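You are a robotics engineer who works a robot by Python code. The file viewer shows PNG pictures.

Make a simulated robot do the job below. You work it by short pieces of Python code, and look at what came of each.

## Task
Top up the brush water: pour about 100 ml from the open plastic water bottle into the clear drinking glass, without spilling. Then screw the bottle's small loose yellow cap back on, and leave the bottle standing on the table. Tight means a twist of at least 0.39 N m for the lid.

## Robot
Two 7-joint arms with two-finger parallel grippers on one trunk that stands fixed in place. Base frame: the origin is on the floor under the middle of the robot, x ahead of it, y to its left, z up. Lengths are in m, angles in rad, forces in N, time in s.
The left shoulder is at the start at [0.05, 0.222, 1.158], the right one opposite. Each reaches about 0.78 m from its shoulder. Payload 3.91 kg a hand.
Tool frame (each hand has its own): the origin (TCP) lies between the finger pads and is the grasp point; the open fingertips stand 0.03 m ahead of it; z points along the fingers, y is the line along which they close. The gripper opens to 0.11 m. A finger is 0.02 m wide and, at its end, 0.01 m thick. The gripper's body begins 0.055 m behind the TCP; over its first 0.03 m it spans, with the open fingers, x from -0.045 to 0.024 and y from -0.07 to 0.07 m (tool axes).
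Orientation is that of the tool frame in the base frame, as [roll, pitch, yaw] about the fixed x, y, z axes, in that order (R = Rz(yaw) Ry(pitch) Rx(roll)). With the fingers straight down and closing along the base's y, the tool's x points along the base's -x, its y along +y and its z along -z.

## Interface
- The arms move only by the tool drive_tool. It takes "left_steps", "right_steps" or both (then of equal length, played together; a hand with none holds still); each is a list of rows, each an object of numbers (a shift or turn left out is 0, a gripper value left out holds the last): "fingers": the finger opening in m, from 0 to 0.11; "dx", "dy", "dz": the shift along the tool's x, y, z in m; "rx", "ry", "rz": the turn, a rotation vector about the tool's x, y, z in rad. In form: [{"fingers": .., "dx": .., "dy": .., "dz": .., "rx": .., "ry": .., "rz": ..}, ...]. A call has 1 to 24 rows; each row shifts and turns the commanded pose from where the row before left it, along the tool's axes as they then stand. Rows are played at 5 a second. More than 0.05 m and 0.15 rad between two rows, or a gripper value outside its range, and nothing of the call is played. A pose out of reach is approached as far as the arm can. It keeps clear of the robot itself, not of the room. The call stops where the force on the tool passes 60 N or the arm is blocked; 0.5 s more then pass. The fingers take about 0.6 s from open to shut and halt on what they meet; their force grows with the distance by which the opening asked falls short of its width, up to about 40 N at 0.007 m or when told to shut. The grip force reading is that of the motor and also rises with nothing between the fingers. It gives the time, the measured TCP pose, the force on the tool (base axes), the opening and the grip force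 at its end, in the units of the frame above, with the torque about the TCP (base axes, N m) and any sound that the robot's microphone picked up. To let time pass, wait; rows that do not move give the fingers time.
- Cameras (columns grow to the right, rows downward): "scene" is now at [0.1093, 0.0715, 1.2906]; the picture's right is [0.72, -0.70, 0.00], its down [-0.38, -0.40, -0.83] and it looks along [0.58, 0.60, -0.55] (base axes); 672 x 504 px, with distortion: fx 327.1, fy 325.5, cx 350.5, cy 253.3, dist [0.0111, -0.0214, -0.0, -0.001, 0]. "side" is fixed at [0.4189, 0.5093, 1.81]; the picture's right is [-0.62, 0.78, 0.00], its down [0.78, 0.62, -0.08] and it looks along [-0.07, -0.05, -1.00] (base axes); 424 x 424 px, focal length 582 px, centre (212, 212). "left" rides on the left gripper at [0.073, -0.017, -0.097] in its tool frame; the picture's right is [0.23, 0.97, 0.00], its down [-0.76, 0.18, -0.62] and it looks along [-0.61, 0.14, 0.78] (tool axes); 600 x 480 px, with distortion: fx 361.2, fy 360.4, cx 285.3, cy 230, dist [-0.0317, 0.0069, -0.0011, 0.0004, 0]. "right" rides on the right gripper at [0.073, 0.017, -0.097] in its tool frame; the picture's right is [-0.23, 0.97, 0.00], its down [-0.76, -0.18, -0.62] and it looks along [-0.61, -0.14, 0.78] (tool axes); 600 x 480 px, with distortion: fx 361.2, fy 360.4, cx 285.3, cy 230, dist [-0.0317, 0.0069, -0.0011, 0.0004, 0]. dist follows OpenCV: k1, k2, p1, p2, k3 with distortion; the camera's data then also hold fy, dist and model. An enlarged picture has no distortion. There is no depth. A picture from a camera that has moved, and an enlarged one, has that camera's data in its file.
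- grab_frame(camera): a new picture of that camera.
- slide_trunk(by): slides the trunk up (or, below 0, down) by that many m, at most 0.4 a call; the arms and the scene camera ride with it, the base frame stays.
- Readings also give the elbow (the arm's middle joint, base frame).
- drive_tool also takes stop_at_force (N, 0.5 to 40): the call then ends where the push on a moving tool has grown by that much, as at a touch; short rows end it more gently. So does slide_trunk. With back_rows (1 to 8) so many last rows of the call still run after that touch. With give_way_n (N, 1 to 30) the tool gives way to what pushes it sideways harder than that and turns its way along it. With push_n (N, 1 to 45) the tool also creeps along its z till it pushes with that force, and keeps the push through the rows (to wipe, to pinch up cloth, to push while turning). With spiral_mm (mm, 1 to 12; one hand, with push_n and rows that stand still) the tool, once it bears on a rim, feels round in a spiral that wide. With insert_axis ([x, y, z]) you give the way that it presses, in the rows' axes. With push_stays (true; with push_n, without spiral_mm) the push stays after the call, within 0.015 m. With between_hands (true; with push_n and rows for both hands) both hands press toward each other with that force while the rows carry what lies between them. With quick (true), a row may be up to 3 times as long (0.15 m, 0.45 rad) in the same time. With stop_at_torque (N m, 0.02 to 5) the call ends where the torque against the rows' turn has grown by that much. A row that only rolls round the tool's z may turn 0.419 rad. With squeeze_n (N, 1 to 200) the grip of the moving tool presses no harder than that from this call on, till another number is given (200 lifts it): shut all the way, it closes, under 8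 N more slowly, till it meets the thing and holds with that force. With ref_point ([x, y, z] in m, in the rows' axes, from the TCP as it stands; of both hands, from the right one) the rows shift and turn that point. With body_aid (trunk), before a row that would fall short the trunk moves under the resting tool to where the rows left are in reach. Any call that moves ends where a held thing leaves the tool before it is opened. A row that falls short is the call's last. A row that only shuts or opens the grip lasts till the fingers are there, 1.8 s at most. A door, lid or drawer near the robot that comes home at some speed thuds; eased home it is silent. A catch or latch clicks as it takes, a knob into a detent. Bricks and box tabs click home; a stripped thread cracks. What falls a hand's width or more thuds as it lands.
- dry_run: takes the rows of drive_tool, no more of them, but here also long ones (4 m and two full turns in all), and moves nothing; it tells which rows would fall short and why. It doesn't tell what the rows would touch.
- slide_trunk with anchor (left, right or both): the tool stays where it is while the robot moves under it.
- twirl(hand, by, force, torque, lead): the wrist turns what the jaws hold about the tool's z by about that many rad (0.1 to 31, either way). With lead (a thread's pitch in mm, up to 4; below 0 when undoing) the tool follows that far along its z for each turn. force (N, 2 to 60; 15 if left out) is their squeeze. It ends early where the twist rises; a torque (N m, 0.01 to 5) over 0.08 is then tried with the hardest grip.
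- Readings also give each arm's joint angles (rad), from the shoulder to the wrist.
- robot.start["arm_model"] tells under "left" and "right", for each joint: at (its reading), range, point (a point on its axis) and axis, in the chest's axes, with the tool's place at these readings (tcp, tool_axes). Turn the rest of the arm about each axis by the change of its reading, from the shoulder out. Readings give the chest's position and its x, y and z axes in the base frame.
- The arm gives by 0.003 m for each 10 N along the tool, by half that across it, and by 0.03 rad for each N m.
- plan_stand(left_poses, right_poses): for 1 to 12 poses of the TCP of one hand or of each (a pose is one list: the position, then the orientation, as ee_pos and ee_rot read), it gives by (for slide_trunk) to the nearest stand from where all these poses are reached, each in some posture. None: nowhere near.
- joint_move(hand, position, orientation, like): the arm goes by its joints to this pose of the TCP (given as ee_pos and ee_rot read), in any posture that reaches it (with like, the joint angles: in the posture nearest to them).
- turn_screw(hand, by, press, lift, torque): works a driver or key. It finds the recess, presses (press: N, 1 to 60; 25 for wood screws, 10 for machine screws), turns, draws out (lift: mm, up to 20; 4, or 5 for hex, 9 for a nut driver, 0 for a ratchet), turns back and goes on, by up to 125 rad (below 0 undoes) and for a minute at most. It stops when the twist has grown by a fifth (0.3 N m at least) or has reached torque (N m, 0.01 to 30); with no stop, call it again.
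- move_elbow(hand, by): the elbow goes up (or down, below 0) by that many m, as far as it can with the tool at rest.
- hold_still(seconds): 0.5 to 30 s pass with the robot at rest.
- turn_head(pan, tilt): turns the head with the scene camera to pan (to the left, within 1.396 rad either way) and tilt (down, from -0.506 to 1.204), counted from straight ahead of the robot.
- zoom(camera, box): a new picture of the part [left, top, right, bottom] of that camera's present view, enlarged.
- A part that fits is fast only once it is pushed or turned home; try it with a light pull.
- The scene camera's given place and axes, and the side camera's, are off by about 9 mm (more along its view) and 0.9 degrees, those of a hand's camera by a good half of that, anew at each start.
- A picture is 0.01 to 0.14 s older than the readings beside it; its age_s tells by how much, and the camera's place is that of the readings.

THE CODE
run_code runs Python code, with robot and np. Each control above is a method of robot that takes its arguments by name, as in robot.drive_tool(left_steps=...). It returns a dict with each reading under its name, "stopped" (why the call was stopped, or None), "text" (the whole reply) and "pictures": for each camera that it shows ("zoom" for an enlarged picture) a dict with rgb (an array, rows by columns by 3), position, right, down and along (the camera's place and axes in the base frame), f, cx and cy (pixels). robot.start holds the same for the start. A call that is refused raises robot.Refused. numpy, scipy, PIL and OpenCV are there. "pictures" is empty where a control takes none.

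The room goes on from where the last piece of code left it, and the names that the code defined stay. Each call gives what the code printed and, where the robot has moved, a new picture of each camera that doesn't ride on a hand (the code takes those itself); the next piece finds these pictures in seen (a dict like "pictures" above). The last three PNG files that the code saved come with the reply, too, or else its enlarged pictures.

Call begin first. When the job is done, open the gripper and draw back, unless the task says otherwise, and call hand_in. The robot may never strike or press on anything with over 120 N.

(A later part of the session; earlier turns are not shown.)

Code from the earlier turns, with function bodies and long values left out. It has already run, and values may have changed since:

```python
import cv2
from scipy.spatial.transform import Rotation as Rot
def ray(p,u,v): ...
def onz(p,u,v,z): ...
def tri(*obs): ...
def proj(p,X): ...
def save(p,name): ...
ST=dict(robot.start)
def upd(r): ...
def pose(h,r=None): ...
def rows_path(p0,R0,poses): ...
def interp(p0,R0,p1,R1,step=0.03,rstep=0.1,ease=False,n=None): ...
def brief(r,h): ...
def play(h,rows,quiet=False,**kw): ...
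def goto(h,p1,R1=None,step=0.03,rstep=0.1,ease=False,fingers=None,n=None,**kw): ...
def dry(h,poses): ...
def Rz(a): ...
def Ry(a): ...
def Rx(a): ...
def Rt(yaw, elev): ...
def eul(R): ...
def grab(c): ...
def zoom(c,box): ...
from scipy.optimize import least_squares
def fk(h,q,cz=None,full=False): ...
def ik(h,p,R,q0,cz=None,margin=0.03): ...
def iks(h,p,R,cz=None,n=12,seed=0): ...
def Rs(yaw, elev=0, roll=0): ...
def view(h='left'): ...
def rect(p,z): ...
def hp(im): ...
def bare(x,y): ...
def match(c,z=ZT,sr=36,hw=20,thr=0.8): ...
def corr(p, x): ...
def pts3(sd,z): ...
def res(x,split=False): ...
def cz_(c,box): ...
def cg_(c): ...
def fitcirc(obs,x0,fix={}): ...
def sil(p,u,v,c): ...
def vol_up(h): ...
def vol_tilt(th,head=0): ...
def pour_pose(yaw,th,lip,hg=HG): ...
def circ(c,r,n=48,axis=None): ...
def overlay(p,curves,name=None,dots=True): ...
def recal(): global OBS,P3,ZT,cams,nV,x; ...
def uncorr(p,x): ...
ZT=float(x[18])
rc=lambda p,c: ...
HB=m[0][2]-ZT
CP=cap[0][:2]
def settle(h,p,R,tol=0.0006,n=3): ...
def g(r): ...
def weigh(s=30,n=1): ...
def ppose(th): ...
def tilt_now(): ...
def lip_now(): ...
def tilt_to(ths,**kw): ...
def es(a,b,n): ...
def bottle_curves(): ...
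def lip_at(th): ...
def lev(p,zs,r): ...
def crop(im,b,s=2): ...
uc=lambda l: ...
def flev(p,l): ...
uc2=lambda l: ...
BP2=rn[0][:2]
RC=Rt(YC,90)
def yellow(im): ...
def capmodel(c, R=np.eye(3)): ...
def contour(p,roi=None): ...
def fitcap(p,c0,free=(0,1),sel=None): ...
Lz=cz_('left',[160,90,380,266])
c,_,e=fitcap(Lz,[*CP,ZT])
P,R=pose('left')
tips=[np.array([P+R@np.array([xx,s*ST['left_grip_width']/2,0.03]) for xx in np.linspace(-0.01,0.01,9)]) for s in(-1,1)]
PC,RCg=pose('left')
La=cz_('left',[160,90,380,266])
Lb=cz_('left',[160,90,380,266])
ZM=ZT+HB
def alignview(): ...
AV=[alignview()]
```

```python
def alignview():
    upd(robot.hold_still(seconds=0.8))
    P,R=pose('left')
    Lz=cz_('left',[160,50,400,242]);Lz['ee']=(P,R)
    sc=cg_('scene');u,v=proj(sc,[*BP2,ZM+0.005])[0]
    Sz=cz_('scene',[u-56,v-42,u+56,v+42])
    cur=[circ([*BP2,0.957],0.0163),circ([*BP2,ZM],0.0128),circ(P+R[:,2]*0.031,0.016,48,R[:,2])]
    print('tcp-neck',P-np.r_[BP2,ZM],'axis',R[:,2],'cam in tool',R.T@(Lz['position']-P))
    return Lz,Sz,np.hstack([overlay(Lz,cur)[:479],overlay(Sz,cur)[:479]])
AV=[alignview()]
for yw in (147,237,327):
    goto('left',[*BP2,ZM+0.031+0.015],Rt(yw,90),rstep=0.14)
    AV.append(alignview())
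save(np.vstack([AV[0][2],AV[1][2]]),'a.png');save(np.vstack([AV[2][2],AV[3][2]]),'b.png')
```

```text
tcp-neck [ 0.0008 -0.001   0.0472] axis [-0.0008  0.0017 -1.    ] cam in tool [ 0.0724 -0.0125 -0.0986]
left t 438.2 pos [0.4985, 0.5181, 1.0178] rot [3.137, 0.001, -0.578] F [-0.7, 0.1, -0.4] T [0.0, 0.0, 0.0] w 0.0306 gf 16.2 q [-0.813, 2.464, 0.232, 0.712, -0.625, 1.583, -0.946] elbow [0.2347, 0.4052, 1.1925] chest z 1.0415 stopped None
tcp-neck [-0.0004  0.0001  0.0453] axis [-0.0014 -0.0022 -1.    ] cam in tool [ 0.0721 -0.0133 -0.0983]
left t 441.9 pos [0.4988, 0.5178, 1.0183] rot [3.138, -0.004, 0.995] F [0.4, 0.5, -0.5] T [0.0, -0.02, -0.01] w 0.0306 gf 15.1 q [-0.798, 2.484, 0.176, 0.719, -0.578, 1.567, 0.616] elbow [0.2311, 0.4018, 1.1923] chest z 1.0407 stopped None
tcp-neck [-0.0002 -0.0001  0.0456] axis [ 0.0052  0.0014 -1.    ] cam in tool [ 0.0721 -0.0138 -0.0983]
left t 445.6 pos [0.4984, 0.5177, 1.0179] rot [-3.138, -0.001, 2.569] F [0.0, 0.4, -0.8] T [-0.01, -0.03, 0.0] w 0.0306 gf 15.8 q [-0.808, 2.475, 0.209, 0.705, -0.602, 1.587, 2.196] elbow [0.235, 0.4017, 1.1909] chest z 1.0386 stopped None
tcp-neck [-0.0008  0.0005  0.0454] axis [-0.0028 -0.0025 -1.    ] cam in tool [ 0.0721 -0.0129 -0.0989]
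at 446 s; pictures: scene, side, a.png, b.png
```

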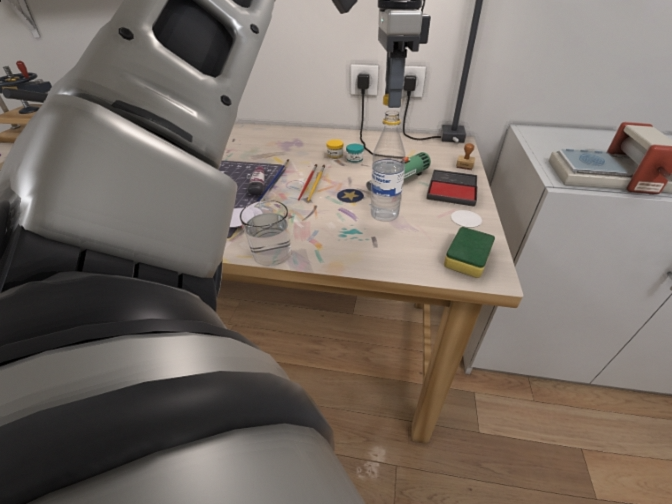

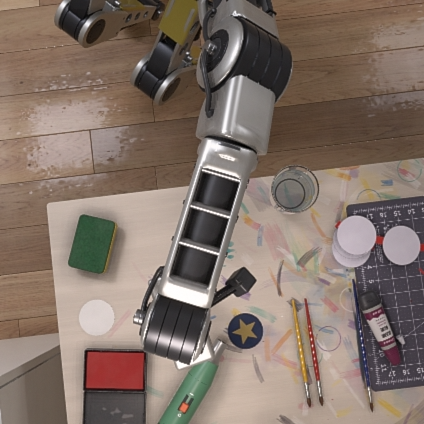

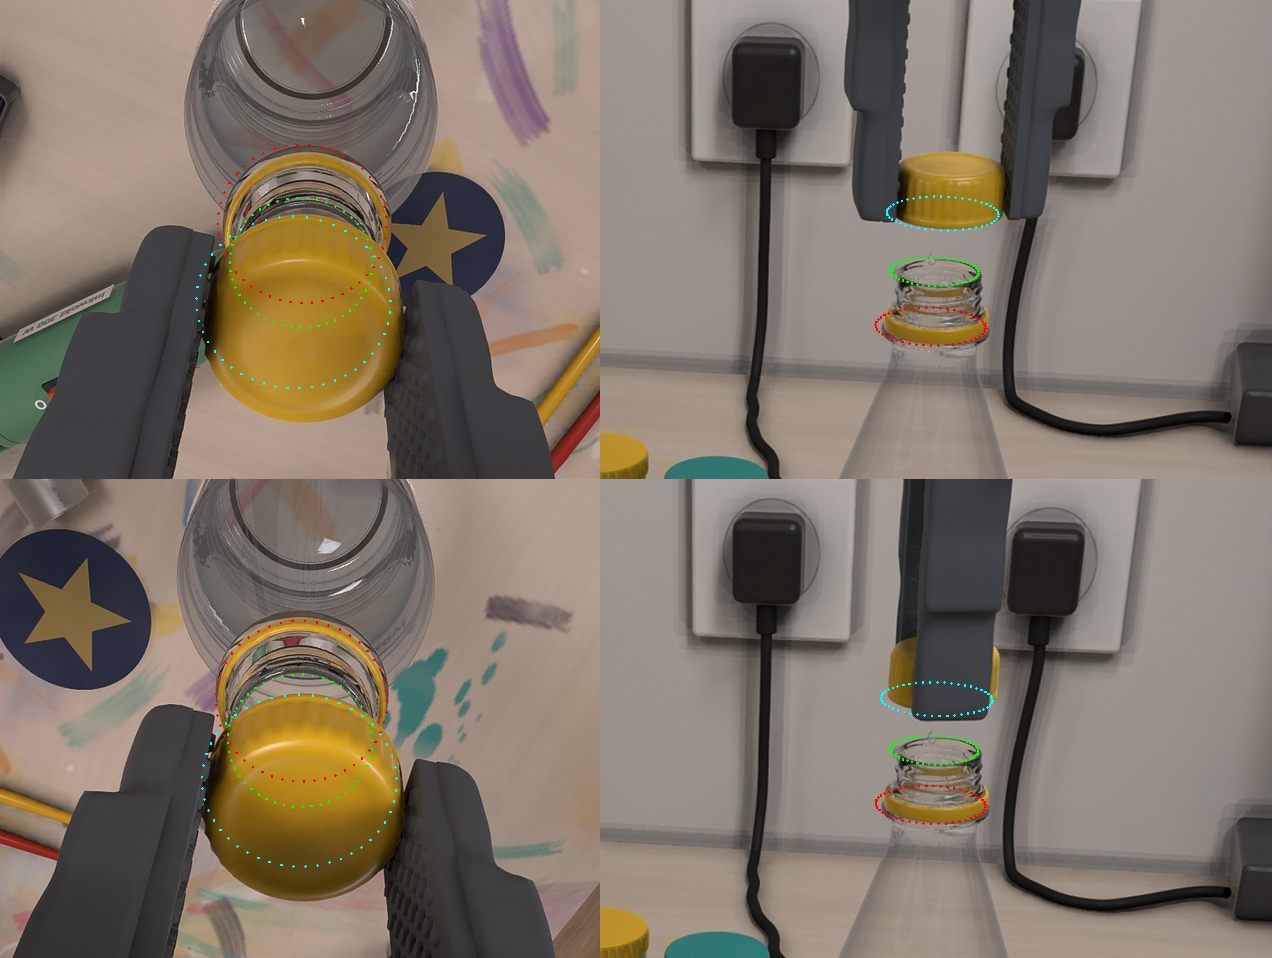

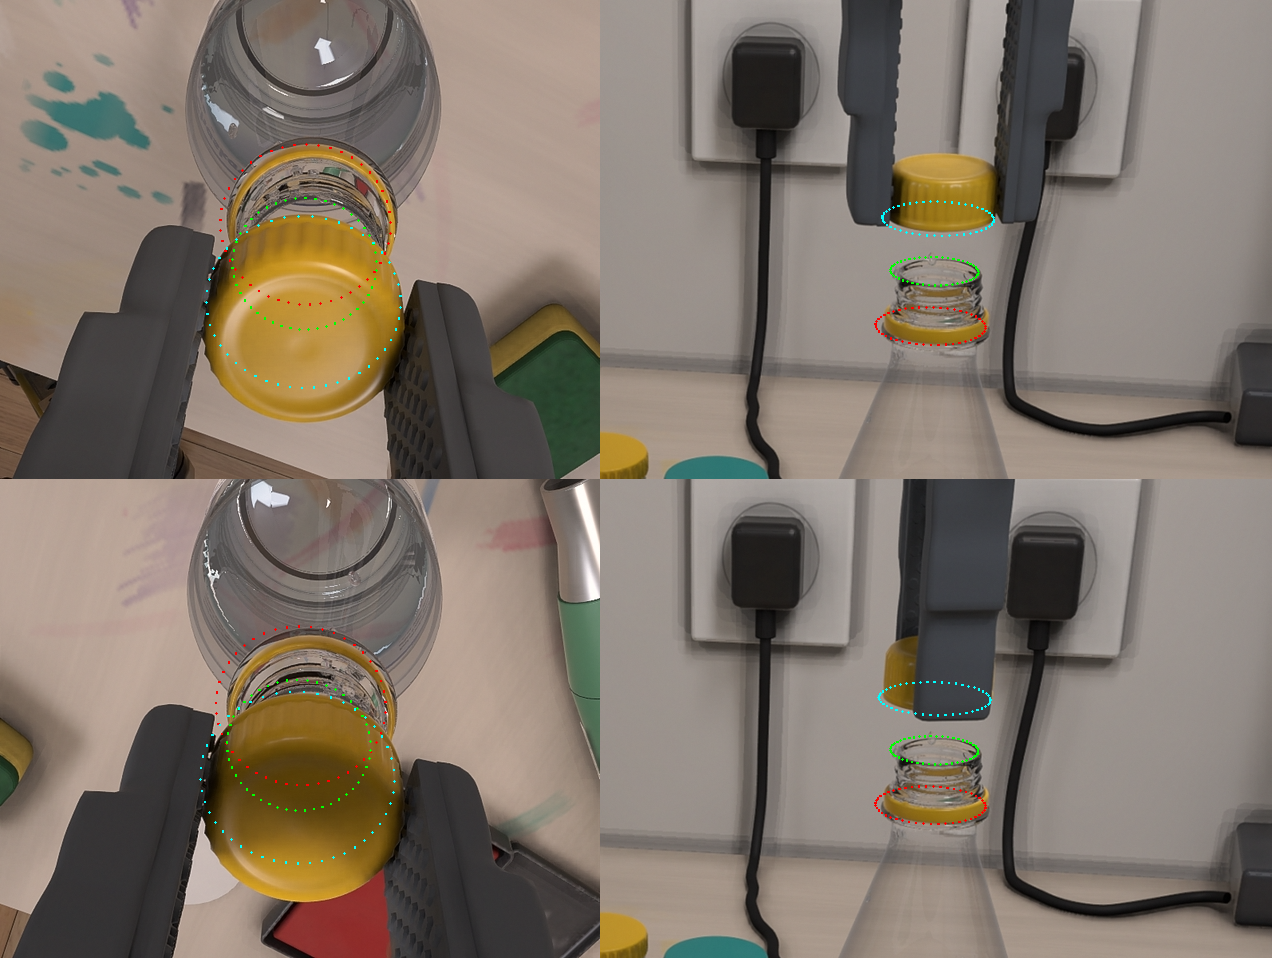

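```python
def ymask(im):
    f=im.astype(float);return (f[...,0]+f[...,1])/2-f[...,2]>0.55*(f[...,0]+f[...,1])/2
def nomcam(p):
    # the hand camera's picture with its place given in the tool frame
    q=dict(p);q['position']=np.array([0.0722,-0.0134,-0.0985]);q['right'],q['down'],q['along']=CT.T;return q
CT=Rot.from_matrix([a[0]['ee'][1].T@np.stack([a[0]['right'],a[0]['down'],a[0]['along']],1) for a in AV]).mean().as_matrix()
def ringfit(Lz):
    m=ymask(Lz['rgb']);P,R=Lz['ee'];pts_=[]
    c=np.array([309,228.])
    for a in np.radians(np.linspace(-95,95,39)):
        d=np.array([np.sin(a),-np.cos(a)]);rr=np.arange(60,100,0.5);uv=c+rr[:,None]*d
        on=m[uv[:,1].round().astype(int),uv[:,0].round().astype(int)]
        if on.any() and not on[-1]:pts_.append(uv[np.where(on)[0][-1]])
    q=nomcam(Lz);zt=P[2]-0.9575
    X=np.array([onz(q,u,v,zt)[:2] for u,v in pts_])
    s=least_squares(lambda v:(np.linalg.norm(X-v[:2],axis=1)-v[2])*1000,[0,0,0.016],loss='soft_l1',f_scale=0.1,x_scale=0.001)
    return s.x,np.median(np.abs(s.fun))
Aq=[];bq=[]
for Lz,Sz,_ in AV:
    c,e=ringfit(Lz);P,R=Lz['ee'];print('ring in tool',c*1000,round(e,2))
    Aq.append(np.c_[np.eye(2),R[:2,:2]]);bq.append(P[:2]+R[:2,2]*0.05+R[:2,:2]@c[:2]-BP2)
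sol=np.linalg.lstsq(np.vstack(Aq),np.concatenate(bq),rcond=None)[0];print('neck-BP2, cam bias mm',sol*1000,(np.vstack(Aq)@sol-np.concatenate(bq))*1000)
def scene_lat(Sz):
    m=ymask(Sz['rgb']);m[:,:250]=0;m[:,430:]=0
    n,lab,st,_=cv2.connectedComponentsWithStats(m.astype('u1'));out=[]
    rt=np.array([0.753,-0.658])
    for i in range(1,n):
        if st[i,4]<60:continue
        vv,uu=np.where(lab==i);s=[]
        for u,v in zip(uu,vv):
            o,d=ray(Sz,u,v);nn=np.array([0.658,0.753]);t=((BP2-o[:2])@nn)/(d[:2]@nn);s.append(((o+t*d)[:2]-BP2)@rt*1000)
        out.append((int(vv.mean()),round(min(s),1),round(max(s),1),round((min(s)+max(s))/2,2)))
    return out
for Lz,Sz,_ in AV:print(scene_lat(Sz),'tcp',round((Lz['ee'][0][:2]-BP2)@[0.753,-0.658]*1000,2))
```

```text
ring in tool [-1.6979  1.1042 15.7213] 0.17
ring in tool [ 1.0175 -0.6158 15.8445] 0.08
ring in tool [ 0.5673  1.7857 15.6854] 0.1
ring in tool [-1.6849  1.8365 15.6786] 0.07
neck-BP2, cam bias mm [ 1.2027  0.4256 -0.2055  0.7824] [-0.092  -0.1314 -0.1162 -0.1037 -0.1192  0.3119  0.3274 -0.0768]
[(161, np.float64(-8.8), np.float64(13.2), np.float64(2.18)), (199, np.float64(-12.0), np.float64(19.7), np.float64(3.86)), (293, np.float64(-1.4), np.float64(7.7), np.float64(3.12)), (332, np.float64(-13.4), np.float64(16.5), np.float64(1.52))] tcp 1.23
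[(166, np.float64(-11.3), np.float64(-7.6), np.float64(-9.46)), (199, np.float64(-14.2), np.float64(-7.7), np.float64(-10.99)), (198, np.float64(14.8), np.float64(16.3), np.float64(15.52)), (292, np.float64(-1.7), np.float64(7.7), np.float64(2.97)), (331, np.float64(-13.4), np.float64(16.5), np.float64(1.57))] tcp -0.39
[(194, np.float64(-13.6), np.float64(17.5), np.float64(1.94)), (293, np.float64(-1.4), np.float64(7.4), np.float64(2.97)), (332, np.float64(-13.4), np.float64(16.3), np.float64(1.44))] tcp -0.11
[(166, np.float64(-12.1), np.float64(-7.2), np.float64(-9.64)), (200, np.float64(-15.5), np.float64(-7.2), np.float64(-11.39)), (293, np.float64(-1.4), np.float64(7.4), np.float64(3.02)), (332, np.float64(-13.3), np.float64(16.3), np.float64(1.51))] tcp -0.96
at 446 s; pictures: none, as the robot has not moved
```

```python
NP=BP2+[0.0007,0.0008]
goto('left',[*NP,ZM+0.031+0.012],Rt(232,90),rstep=0.14)
goto('left',[*NP,ZM+0.031+0.004],Rt(232,90),n=5,ease=True)
def closeview(name='a.png'):
    upd(robot.hold_still(seconds=0.6));P,R=pose('left')
    sc=cg_('scene');u,v=proj(sc,[*BP2,ZM])[0]
    Sz=cz_('scene',[u-40,v-30,u+40,v+30]);Lz=cz_('left',[160,70,400,262]);Lz['ee']=(P,R)
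    print('tcp-NP',P-np.r_[NP,ZM],'axis',R[:,2],'F',ST['left_mean force'])
    save(np.hstack([crop(Sz['rgb'],(186,103,486,403)),cv2.resize(Lz['rgb'],(750,600))]),name);return Sz,Lz
Sz,Lz=closeview();print(scene_lat(Sz))
```

```text
left t 449.2 pos [0.5001, 0.5189, 1.0169] rot [-3.138, -0.001, 0.905] F [-0.3, -0.2, 0.0] T [-0.01, -0.01, 0.02] w 0.0306 gf 15.4 q [-0.845, 2.426, 0.387, 0.691, -0.761, 1.623, 0.574] elbow [0.2354, 0.4117, 1.1769] chest z 1.0387 stopped None
left t 450.4 pos [0.4993, 0.5177, 1.0061] rot [3.138, 0.001, 0.908] F [-0.6, -0.8, -0.1] T [0.0, 0.0, -0.02] w 0.0306 gf 15.2 q [-0.834, 2.407, 0.38, 0.738, -0.763, 1.588, 0.593] elbow [0.2303, 0.4153, 1.1763] chest z 1.0386 stopped None
tcp-NP [-0.0005 -0.001   0.0335] axis [ 0.0028 -0.0022 -1.    ] F [-0.46, 0.04, 0.13]
[(205, np.float64(-13.4), np.float64(18.3), np.float64(2.41)), (339, np.float64(-13.5), np.float64(16.5), np.float64(1.53))]
at 451 s; pictures: scene, side, a.png
```

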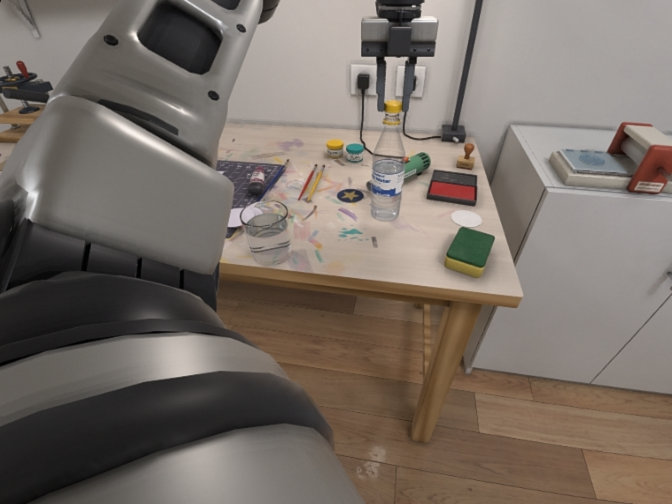

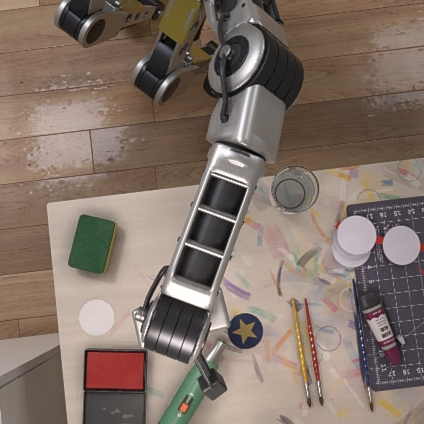

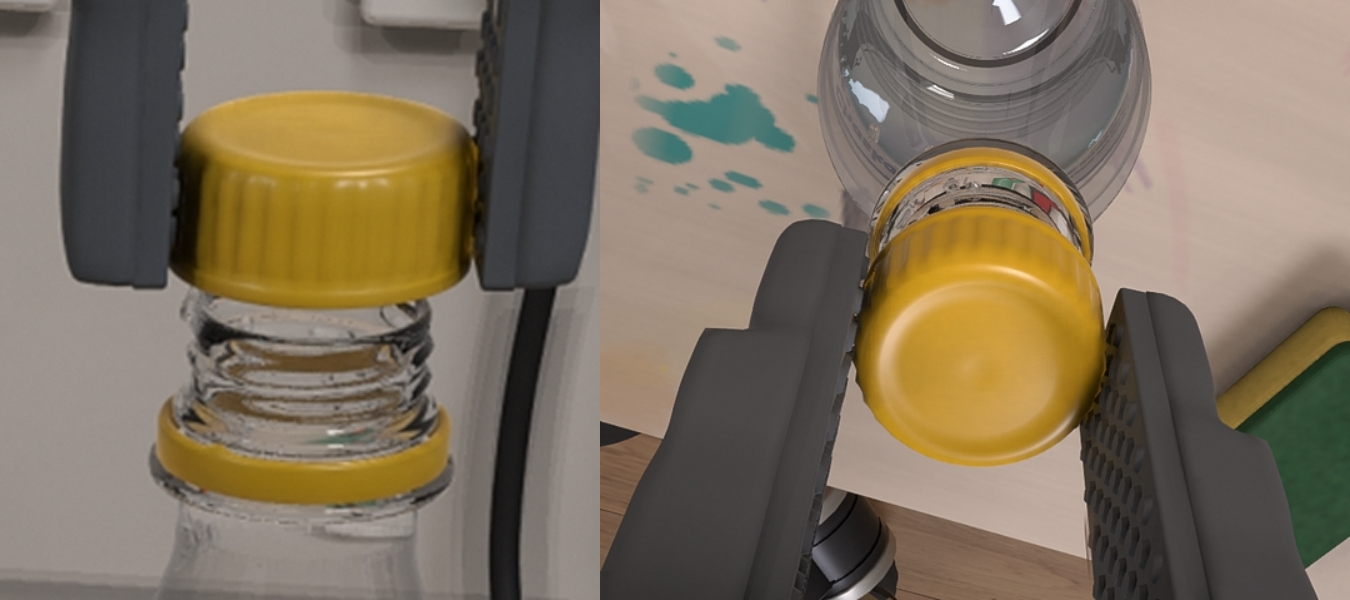

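```python
NP=np.array([0.4993,0.5191])
goto('left',[*NP,ZM+0.031+0.002],Rt(232,90),n=3)
Sz,Lz=closeview('a.png');print(scene_lat(Sz),ringfit(Lz)[0]*1000)
```

```text
left t 452.0 pos [0.5005, 0.5187, 1.0062] rot [-3.136, 0.0, 0.908] F [-0.1, 0.0, -0.4] T [0.01, 0.01, -0.01] w 0.0306 gf 16.0 q [-0.843, 2.412, 0.38, 0.726, -0.764, 1.593, 0.588] elbow [0.2331, 0.4156, 1.1755] chest z 1.0386 stopped None
tcp-NP [ 0.0012 -0.0004  0.0339] axis [-0.0044  0.0034 -1.    ] F [0.12, 0.0, -0.05]
[(205, np.float64(-14.5), np.float64(17.1), np.float64(1.31)), (339, np.float64(-13.5), np.float64(16.5), np.float64(1.51))] [-1.5567  1.6812 16.0534]
at 453 s; pictures: scene, side, a.png
```

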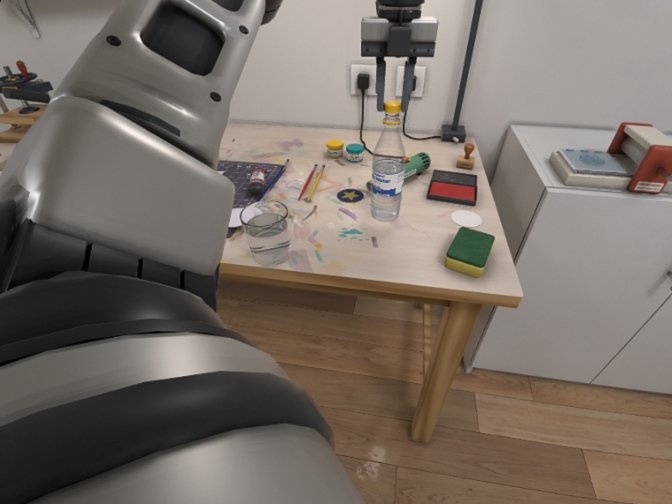

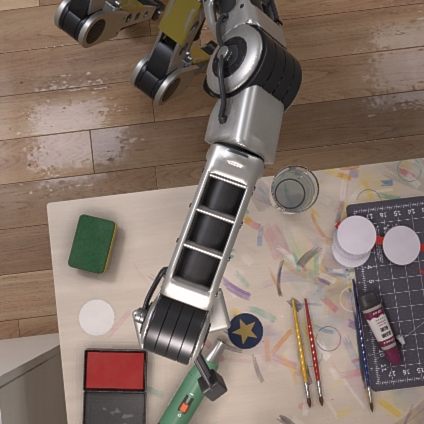

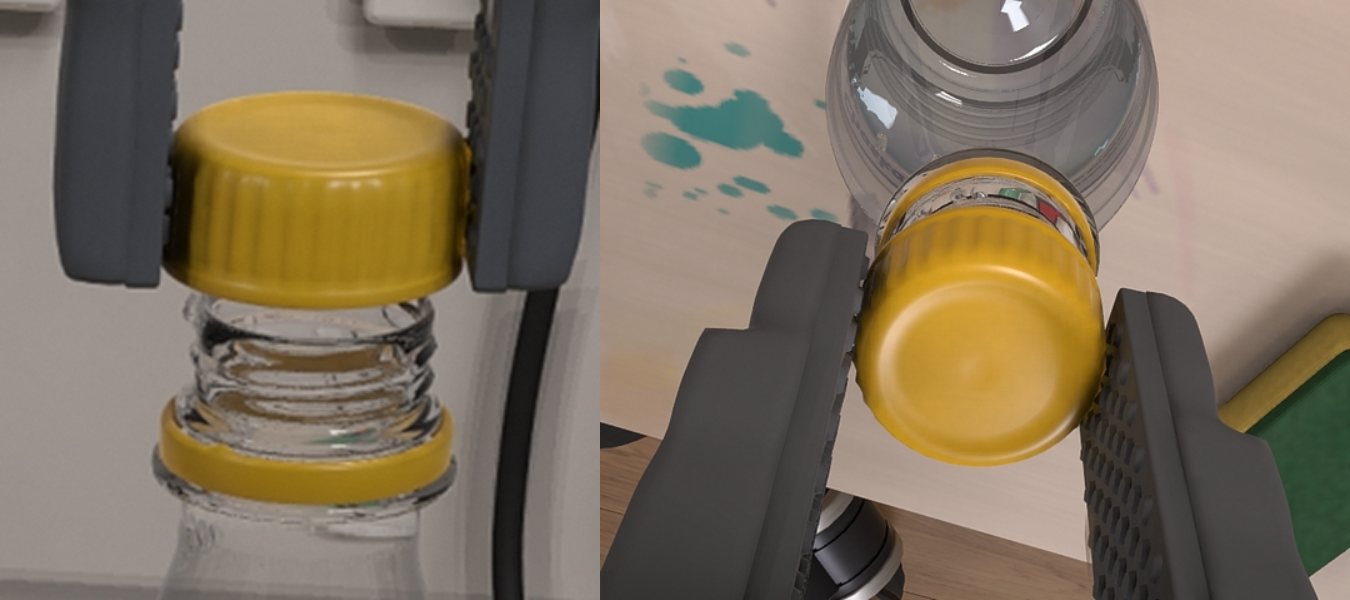

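```python
r=play('left',[{'dx':-0.0008,'dz':0.001}]+[{'dz':0.001}]*10,stop_at_force=3)
print(r['text'].split('\n')[0:2])
Sz,Lz=closeview('a.png')
```

```text
left t 454.6 pos [0.4989, 0.5192, 1.0038] rot [-3.136, 0.0, 0.908] F [-0.3, 0.0, -0.3] T [0.02, 0.02, 0.01] w 0.0306 gf 15.3 q [-0.836, 2.405, 0.375, 0.747, -0.766, 1.581, 0.595] elbow [0.2281, 0.4179, 1.1778] chest z 1.0386 stopped stopped in row 7 (left hand): the force on the tool changed by as much as was asked; the commanded pose now lies on the row's line, as far along as the tool got
['t: 454.6', 'left_ee_pos: [0.4989, 0.5192, 1.0038]']
tcp-NP [-0.0002  0.0006  0.0311] axis [-0.0044  0.0034 -1.    ] F [-0.1, -0.05, 0.01]
at 455 s; pictures: scene, side, a.png
```

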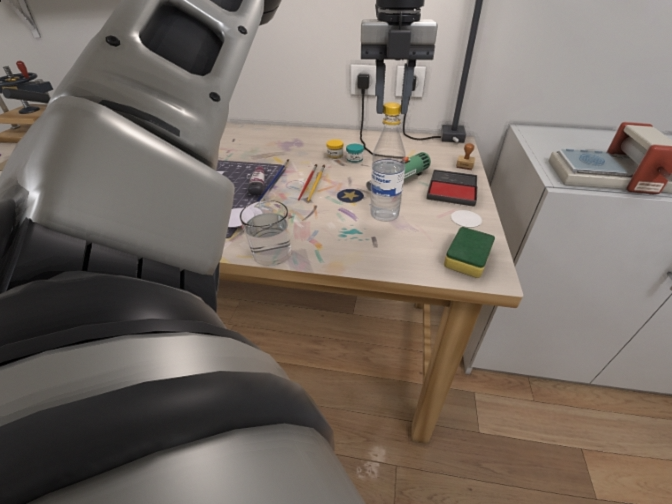

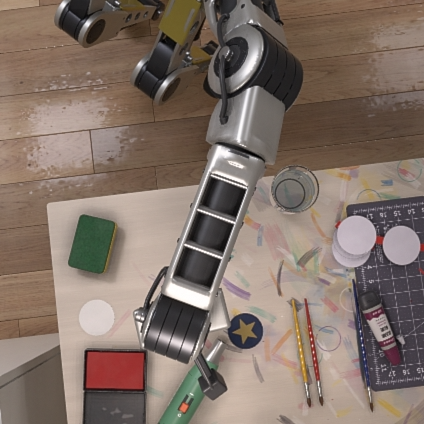

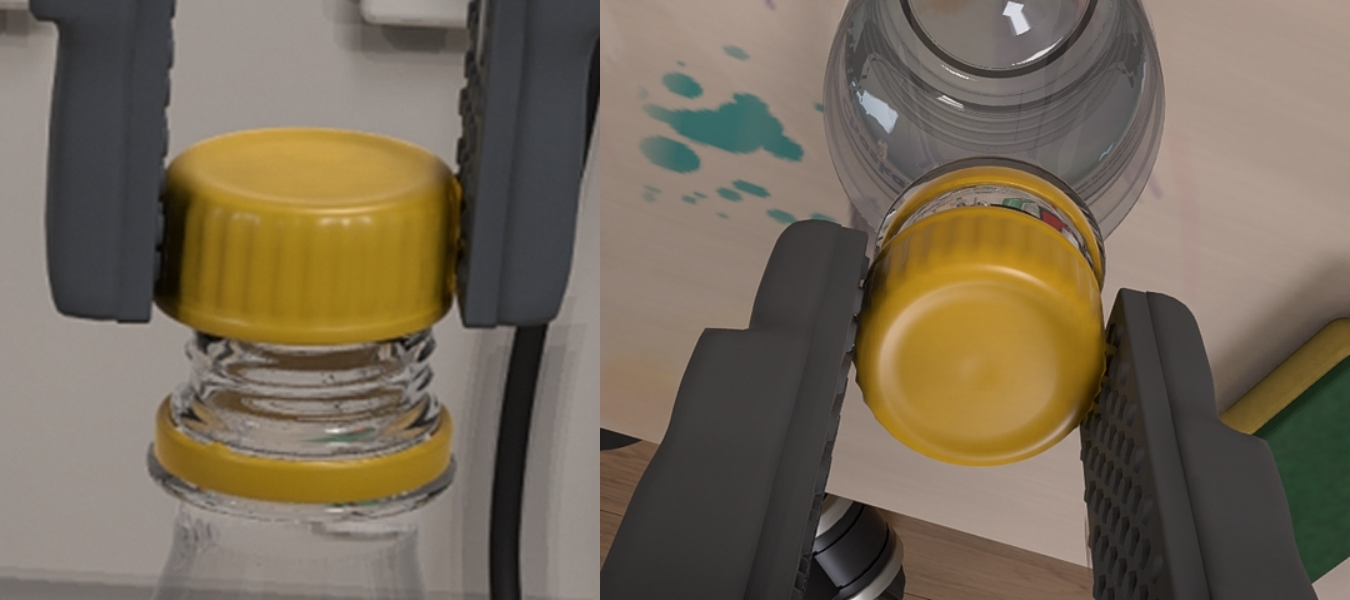

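```python
def stepdown(n,dz=0.001,fmax=2.5,first={}):
    for i in range(n):
        row={'dz':dz};row.update(first if i==0 else {})
        r=play('left',[row,{},{},{},{}],quiet=True);f=r['left_mean force'];P,R=pose('left')
        print((P-np.r_[NP,ZM+0.031]).round(4),f,r['left_wrist_torque'],r['stopped'])
        if f[2]>fmax:break
stepdown(1,0.0,first={'dy':0.0006})
stepdown(8)
Sz,Lz=closeview('a.png')
```

```text
[-0.0008  0.0005 -0.0007] [0.09, 0.27, -0.01] [0.05, 0.0, -0.03] None
[-0.0009  0.0003 -0.0007] [0.47, 0.23, 2.24] [0.0, 0.02, 0.01] None
[-0.0011  0.0001 -0.0007] [-0.03, 0.59, 4.53] [-0.03, 0.02, 0.0] None
tcp-NP [-0.0011  0.0001  0.0302] axis [-0.0036  0.0028 -1.    ] F [0.49, 0.58, 4.18]
at 459 s; pictures: scene, side, a.png
```

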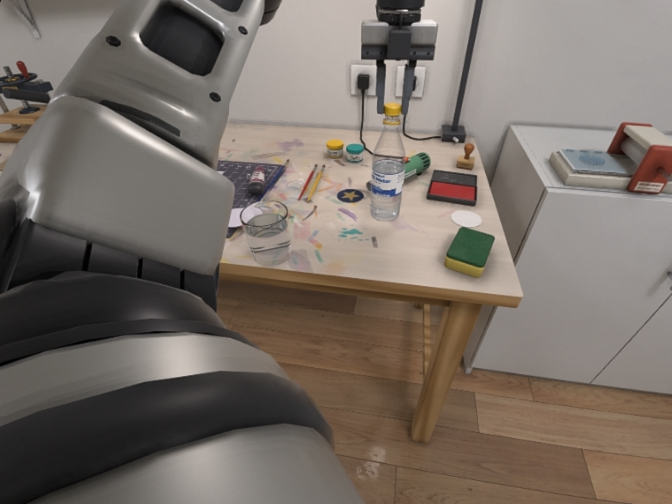

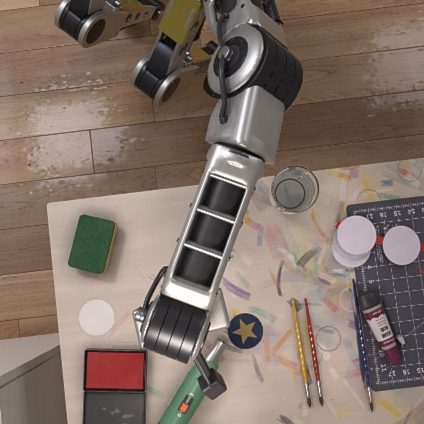

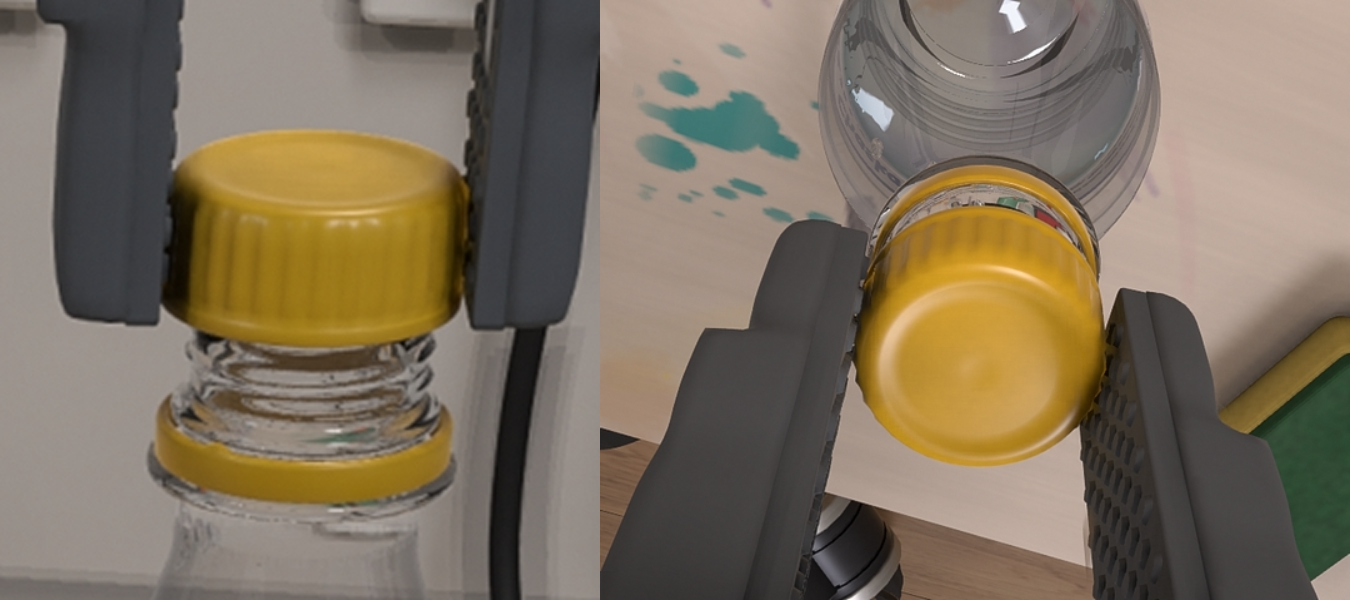

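```python
def ringfit(Lz,c=(309,215),rr=np.arange(50,105,0.5),span=70):
    m=ymask(Lz['rgb']);P,R=Lz['ee'];pts_=[];c=np.array(c,float)
    for a in np.radians(np.linspace(-span,span,39)):
        d=np.array([np.sin(a),-np.cos(a)]);uv=c+rr[:,None]*d
        on=m[uv[:,1].round().astype(int),uv[:,0].round().astype(int)]
        if on.any() and not on[-1]:pts_.append(uv[np.where(on)[0][-1]])
    q=nomcam(Lz);zt=P[2]-0.9575
    X=np.array([onz(q,u,v,zt)[:2] for u,v in pts_])
    s=least_squares(lambda v:(np.linalg.norm(X-v[:2],axis=1)-0.01573)*1000,[0,0],loss='soft_l1',f_scale=0.1,x_scale=0.001)
    return s.x*1000,np.median(np.abs(s.fun))
print('ring in tool',ringfit(Lz))
for a in AV:print(ringfit(a[0],c=(309,228),rr=np.arange(60,100,.5)))
# cap in the tool frame, with the same camera numbers
q=nomcam(Lb);C=contour(Lb);C=C[(C[:,1]<165)|(C[:,1]>310)]
def f(v):
    h=cv2.convexHull(proj(q,capmodel(np.array([v[0]/1000,v[1]/1000,0.031]),np.diag([1,-1,-1]))).astype('f4'))
    return np.array([cv2.pointPolygonTest(h,(float(a),float(b)),True)-v[2] for a,b in C])
s=least_squares(f,[0,0,0.],jac=lambda v:np.stack([(f(v+0.05*e)-f(v-0.05*e))/0.1 for e in np.eye(3)],1));print('cap in tool',s.x,np.abs(s.fun).mean())
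stepdown(1,-0.003)
```

```text
ring in tool (array([-0.4795,  1.049 ]), np.float64(0.13346016024873808))
(array([-1.696 ,  1.1217]), np.float64(0.15056666062360918))
(array([ 1.1662, -0.6645]), np.float64(0.06697061852235786))
(array([0.5407, 1.869 ]), np.float64(0.13122116276925028))
(array([-1.7147,  1.8509]), np.float64(0.0389378294709114))
cap in tool [ 0.0646  0.5925 -1.4538] 0.3391290989184177
[ 0.0007 -0.0016  0.0009] [0.11, -0.03, 0.12] [0.0, 0.0, 0.03] None
at 460 s; pictures: scene, side
```

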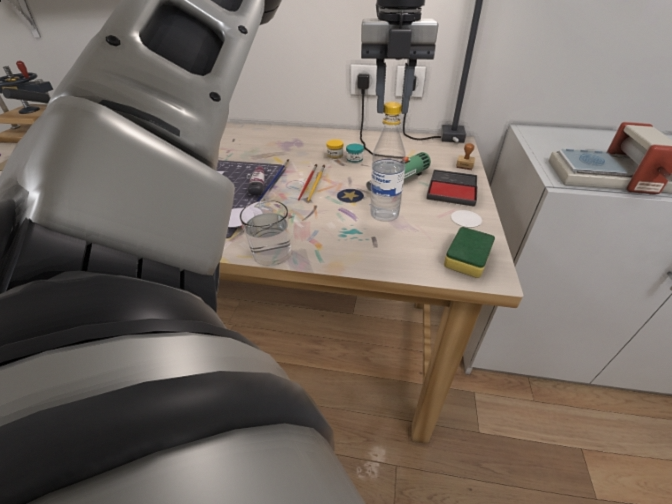

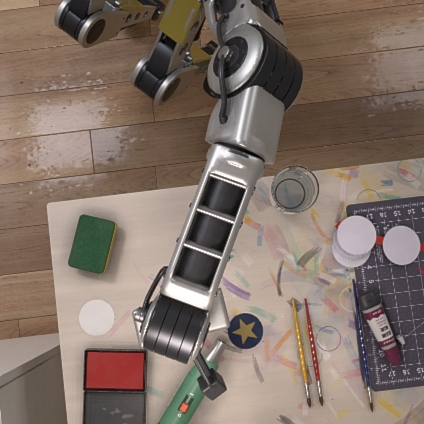

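```python
goto('left',[*NP,ZM+0.031+0.004],Rt(232,90),n=2)
goto('left',[*NP,ZM+0.031+0.004],Rt(319,90),rstep=0.14)
Sz,Lz=closeview('a.png');print(scene_lat(Sz),ringfit(Lz))
```

```text
left t 460.9 pos [0.4992, 0.5193, 1.0077] rot [3.137, 0.0, 0.908] F [-0.1, 0.2, 0.5] T [-0.01, -0.01, 0.0] w 0.0306 gf 15.9 q [-0.836, 2.407, 0.377, 0.731, -0.759, 1.588, 0.586] elbow [0.2297, 0.4164, 1.1768] chest z 1.0386 stopped None
left t 463.5 pos [0.4985, 0.5199, 1.008] rot [-3.138, 0.003, 2.429] F [-0.1, -0.1, -0.3] T [-0.02, 0.0, -0.01] w 0.0306 gf 15.6 q [-0.815, 2.463, 0.206, 0.733, -0.604, 1.552, 2.059] elbow [0.2326, 0.4041, 1.1871] chest z 1.0398 stopped None
tcp-NP [-0.0008  0.0009  0.0353] axis [-0.0008 -0.004  -1.    ] F [-0.36, -0.15, -0.12]
[(205, np.float64(11.0), np.float64(14.0), np.float64(12.48)), (207, np.float64(-16.6), np.float64(-11.3), np.float64(-13.98)), (283, np.float64(1.1), np.float64(7.6), np.float64(4.31)), (338, np.float64(-13.7), np.float64(16.8), np.float64(1.58))] (array([-2.7473,  0.4762]), np.float64(0.10725591301211784))
at 464 s; pictures: scene, side, a.png
```

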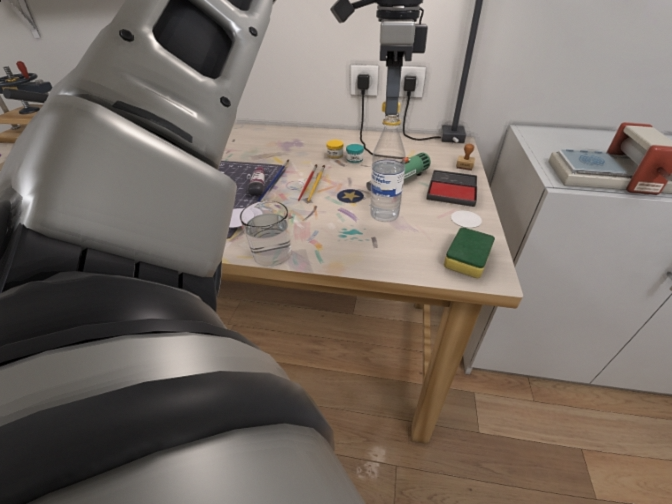

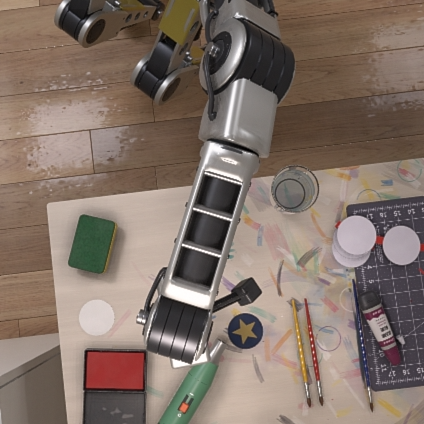

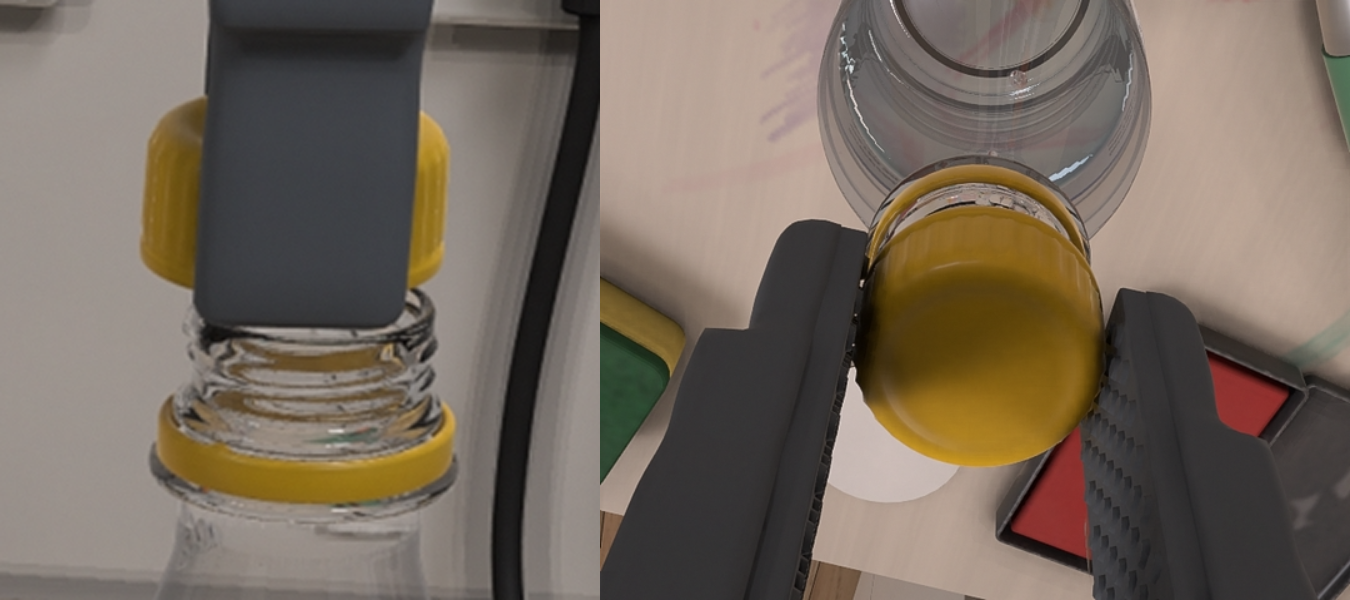

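```python
CAPT=np.array([0.06,0.62])
def off():
    upd(robot.hold_still(seconds=0.6));Lz=cz_('left',[160,70,400,262]);Lz['ee']=pose('left')
    c,e=ringfit(Lz);P,R=pose('left');return c-CAPT,(P[2]-ZM-0.031)*1000,ST['left_mean force']
o,h,f=off()
for i in range(14):
    dz=0.0
    if np.linalg.norm(o)<0.45 or h>2: dz=0.001
    k=0.8 if np.linalg.norm(o)>0.25 else 0
    play('left',[{'dx':k*o[0]/1000,'dy':k*o[1]/1000,'dz':dz},{}],quiet=True)
    o,h,f=off();print(dz,o.round(2),round(h,1),f)
    if f[2]>1.5 or h<-3:break
Sz,Lz=closeview('a.png')
```

```text
0.001 [-0.18 -0.37] 2.8 [-0.13, -0.11, -0.25]
0.001 [-0.33 -0.38] 2.0 [0.44, 0.15, -0.09]
0.0 [-0.32 -0.37] 2.0 [0.11, -0.13, -0.45]
0.0 [0.14 0.16] 2.0 [-0.38, -0.17, 0.1]
0.001 [0.29 0.22] 0.5 [-0.21, -0.13, -0.09]
0.001 [0.3 0.2] 0.5 [0.19, -0.17, -0.15]
0.001 [0.39 0.16] -0.9 [0.18, 0.24, 0.09]
0.001 [0.51 0.24] -2.2 [0.18, 0.0, -0.2]
0.0 [0.33 0.21] -2.9 [-0.23, 0.17, 0.07]
0.001 [-0.39 -0.18] -2.6 [-0.21, 0.07, -0.11]
0.001 [ 0.1  -0.27] -4.9 [-0.02, 0.03, 0.26]
tcp-NP [0.0019 0.0005 0.0261] axis [-0.0008 -0.004  -1.    ] F [0.22, -0.14, -0.3]
at 478 s; pictures: scene, side, a.png
```

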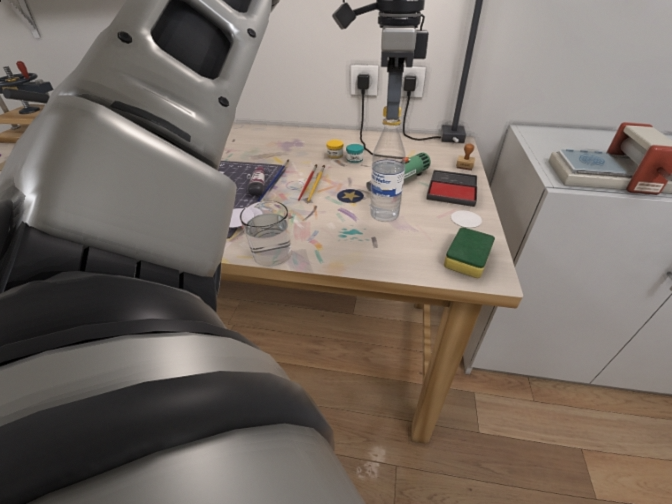

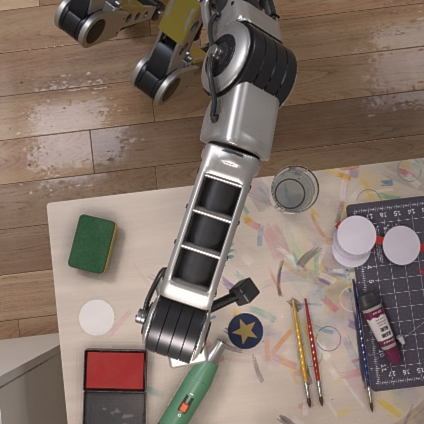

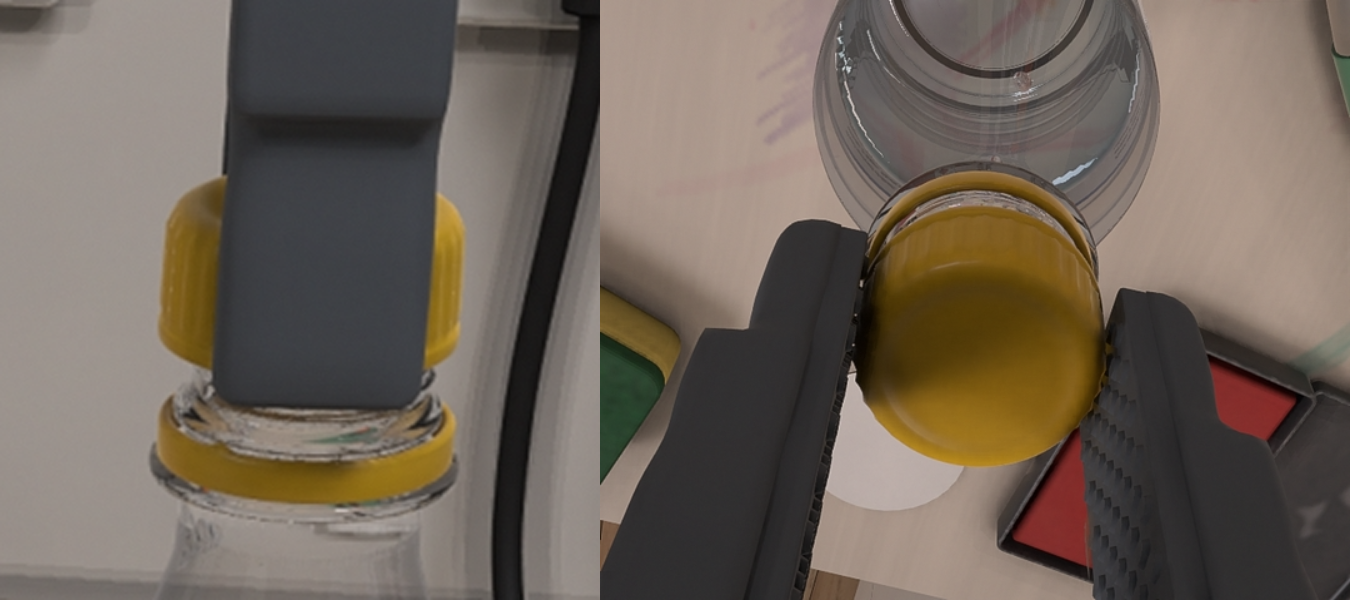

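```python
stepdown(8,fmax=2.0)
Sz,Lz=closeview('a.png')
print([l for l in ST['text'].split('\n') if 'allow' in l])
```

```text
[ 0.0007 -0.0007 -0.0051] [-0.01, -0.06, 0.02] [-0.01, 0.01, 0.0] None
[ 0.0017 -0.0012 -0.006 ] [0.3, 0.17, 0.09] [-0.03, -0.02, 0.04] None
[ 0.0011 -0.001  -0.0076] [-0.34, -0.54, 0.36] [-0.02, -0.02, -0.02] None
[ 0.0009 -0.0012 -0.0076] [-0.52, -0.34, 2.12] [0.0, 0.01, 0.03] None
tcp-NP [ 0.0009 -0.0012  0.0234] axis [-0.0008 -0.004  -1.    ] F [-0.39, -0.68, 2.26]
[]
at 483 s; pictures: scene, side, a.png
```

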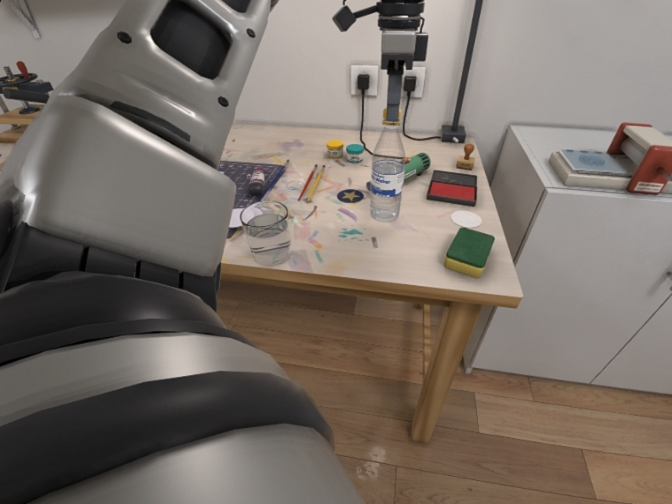

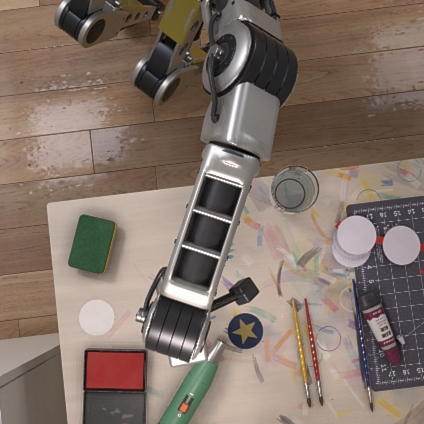

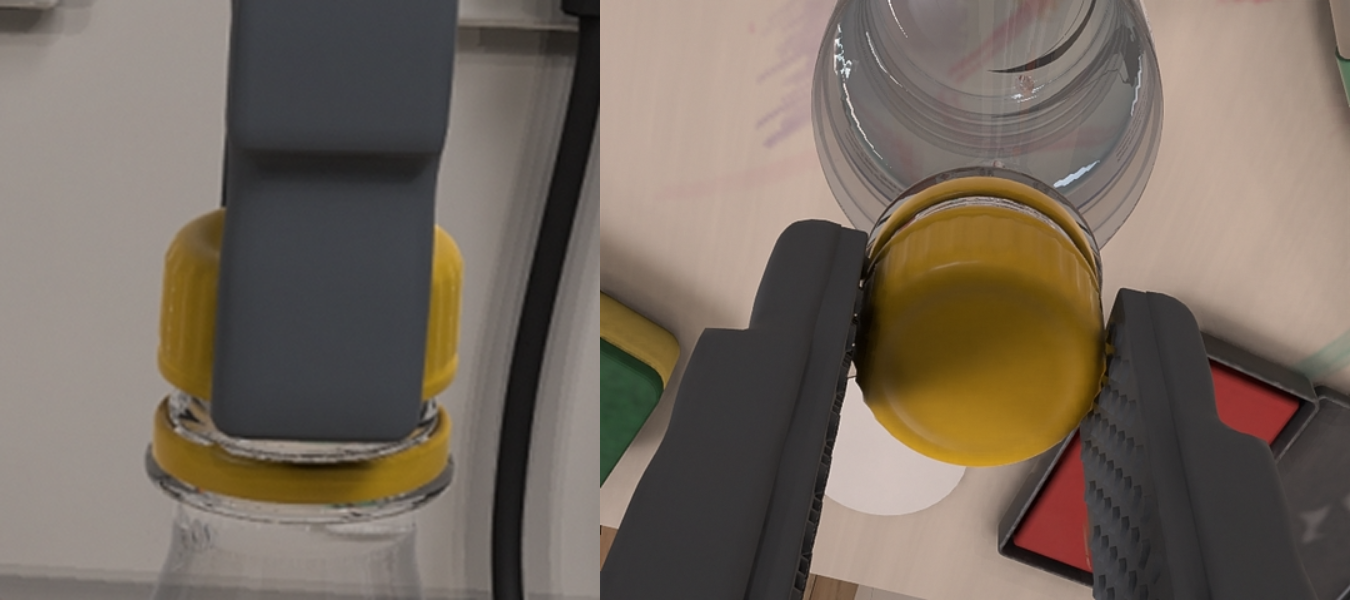

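```python
def bottleview():
    sc=cg_('scene');u,v=proj(sc,[*BP2,ZT+0.12])[0]
    return cz_('scene',[u-95,v-71,u+95,v+71])['rgb'][:,220:450]
ims=[bottleview()]
for i in range(3):
    r=play('left',[{'rz':0.13}]*12,push_n=5,stop_at_torque=0.2,quiet=True)
    P,R=pose('left');print((P-np.r_[NP,ZM+0.031]).round(4),r['left_wrist_force'],r['left_wrist_torque'],r['left_joint angles'][6],r['stopped'],g(r))
    ims.append(bottleview())
    if r['stopped']:break
print(r['text'])
save(np.hstack(ims),'b.png')
Sz,Lz=closeview('a.png')
```

```text
[-0.0012 -0.0001 -0.0073] [0.9, 0.7, 6.2] [-0.04, 0.02, 0.03] 0.578 None (485.9, 0.0306, 14.9, None)
[ 0.0001 -0.0005 -0.0085] [1.0, -0.2, 3.5] [-0.04, 0.06, 0.0] -0.96 None (488.8, 0.0306, 16.2, None)
[-0.0004 -0.0015 -0.0098] [-0.6, -0.7, 5.2] [0.01, 0.11, 0.06] -2.491 None (491.7, 0.0306, 15.6, None)
t: 491.7
left_ee_pos: [0.4989, 0.5176, 0.9939]
left_ee_rot: [-3.14, 0.002, -2.25]
left_wrist_force: [-0.6, -0.7, 5.2]
left_wrist_torque: [0.01, 0.11, 0.06]
left_grip_width: 0.0306
left_grip_force: 15.6
left_joint angles: [-0.909, 2.311, 0.661, 0.775, -1.005, 1.625, -2.491]
left_elbow: [0.2249, 0.4347, 1.1596]
right_ee_pos: [0.3797, -0.1528, 1.0577]
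right_ee_rot: [3.139, 0.001, 3.141]
right_wrist_force: [0.2, 0.2, 0.4]
right_wrist_torque: [0.01, -0.04, 0.02]
right_grip_width: 0.1099
right_grip_force: 0.1
right_joint angles: [2.11, 0.7, -1.541, 1.798, -1.072, 1.831, -1.97]
right_elbow: [0.254, -0.3968, 1.1625]
left joints allow a turn about the tool's z of: [0.524, -5.585]
trunk travel left (down, up): [-0.282, 0.201]
chest position: [0.0001, -0.0011, 1.0397]
chest axes: [[1.0, 0.0, 0.0004], [0.0, 1.0, 0.0006], [-0.0004, -0.0006, 1.0]]
head pan, tilt: [0.948, 0.7]
tcp-NP [-0.0003 -0.0015  0.0212] axis [ 0.0031  0.0013 -1.    ] F [-0.16, -0.39, 5.53]
at 492 s; pictures: scene, side, b.png, a.png
```

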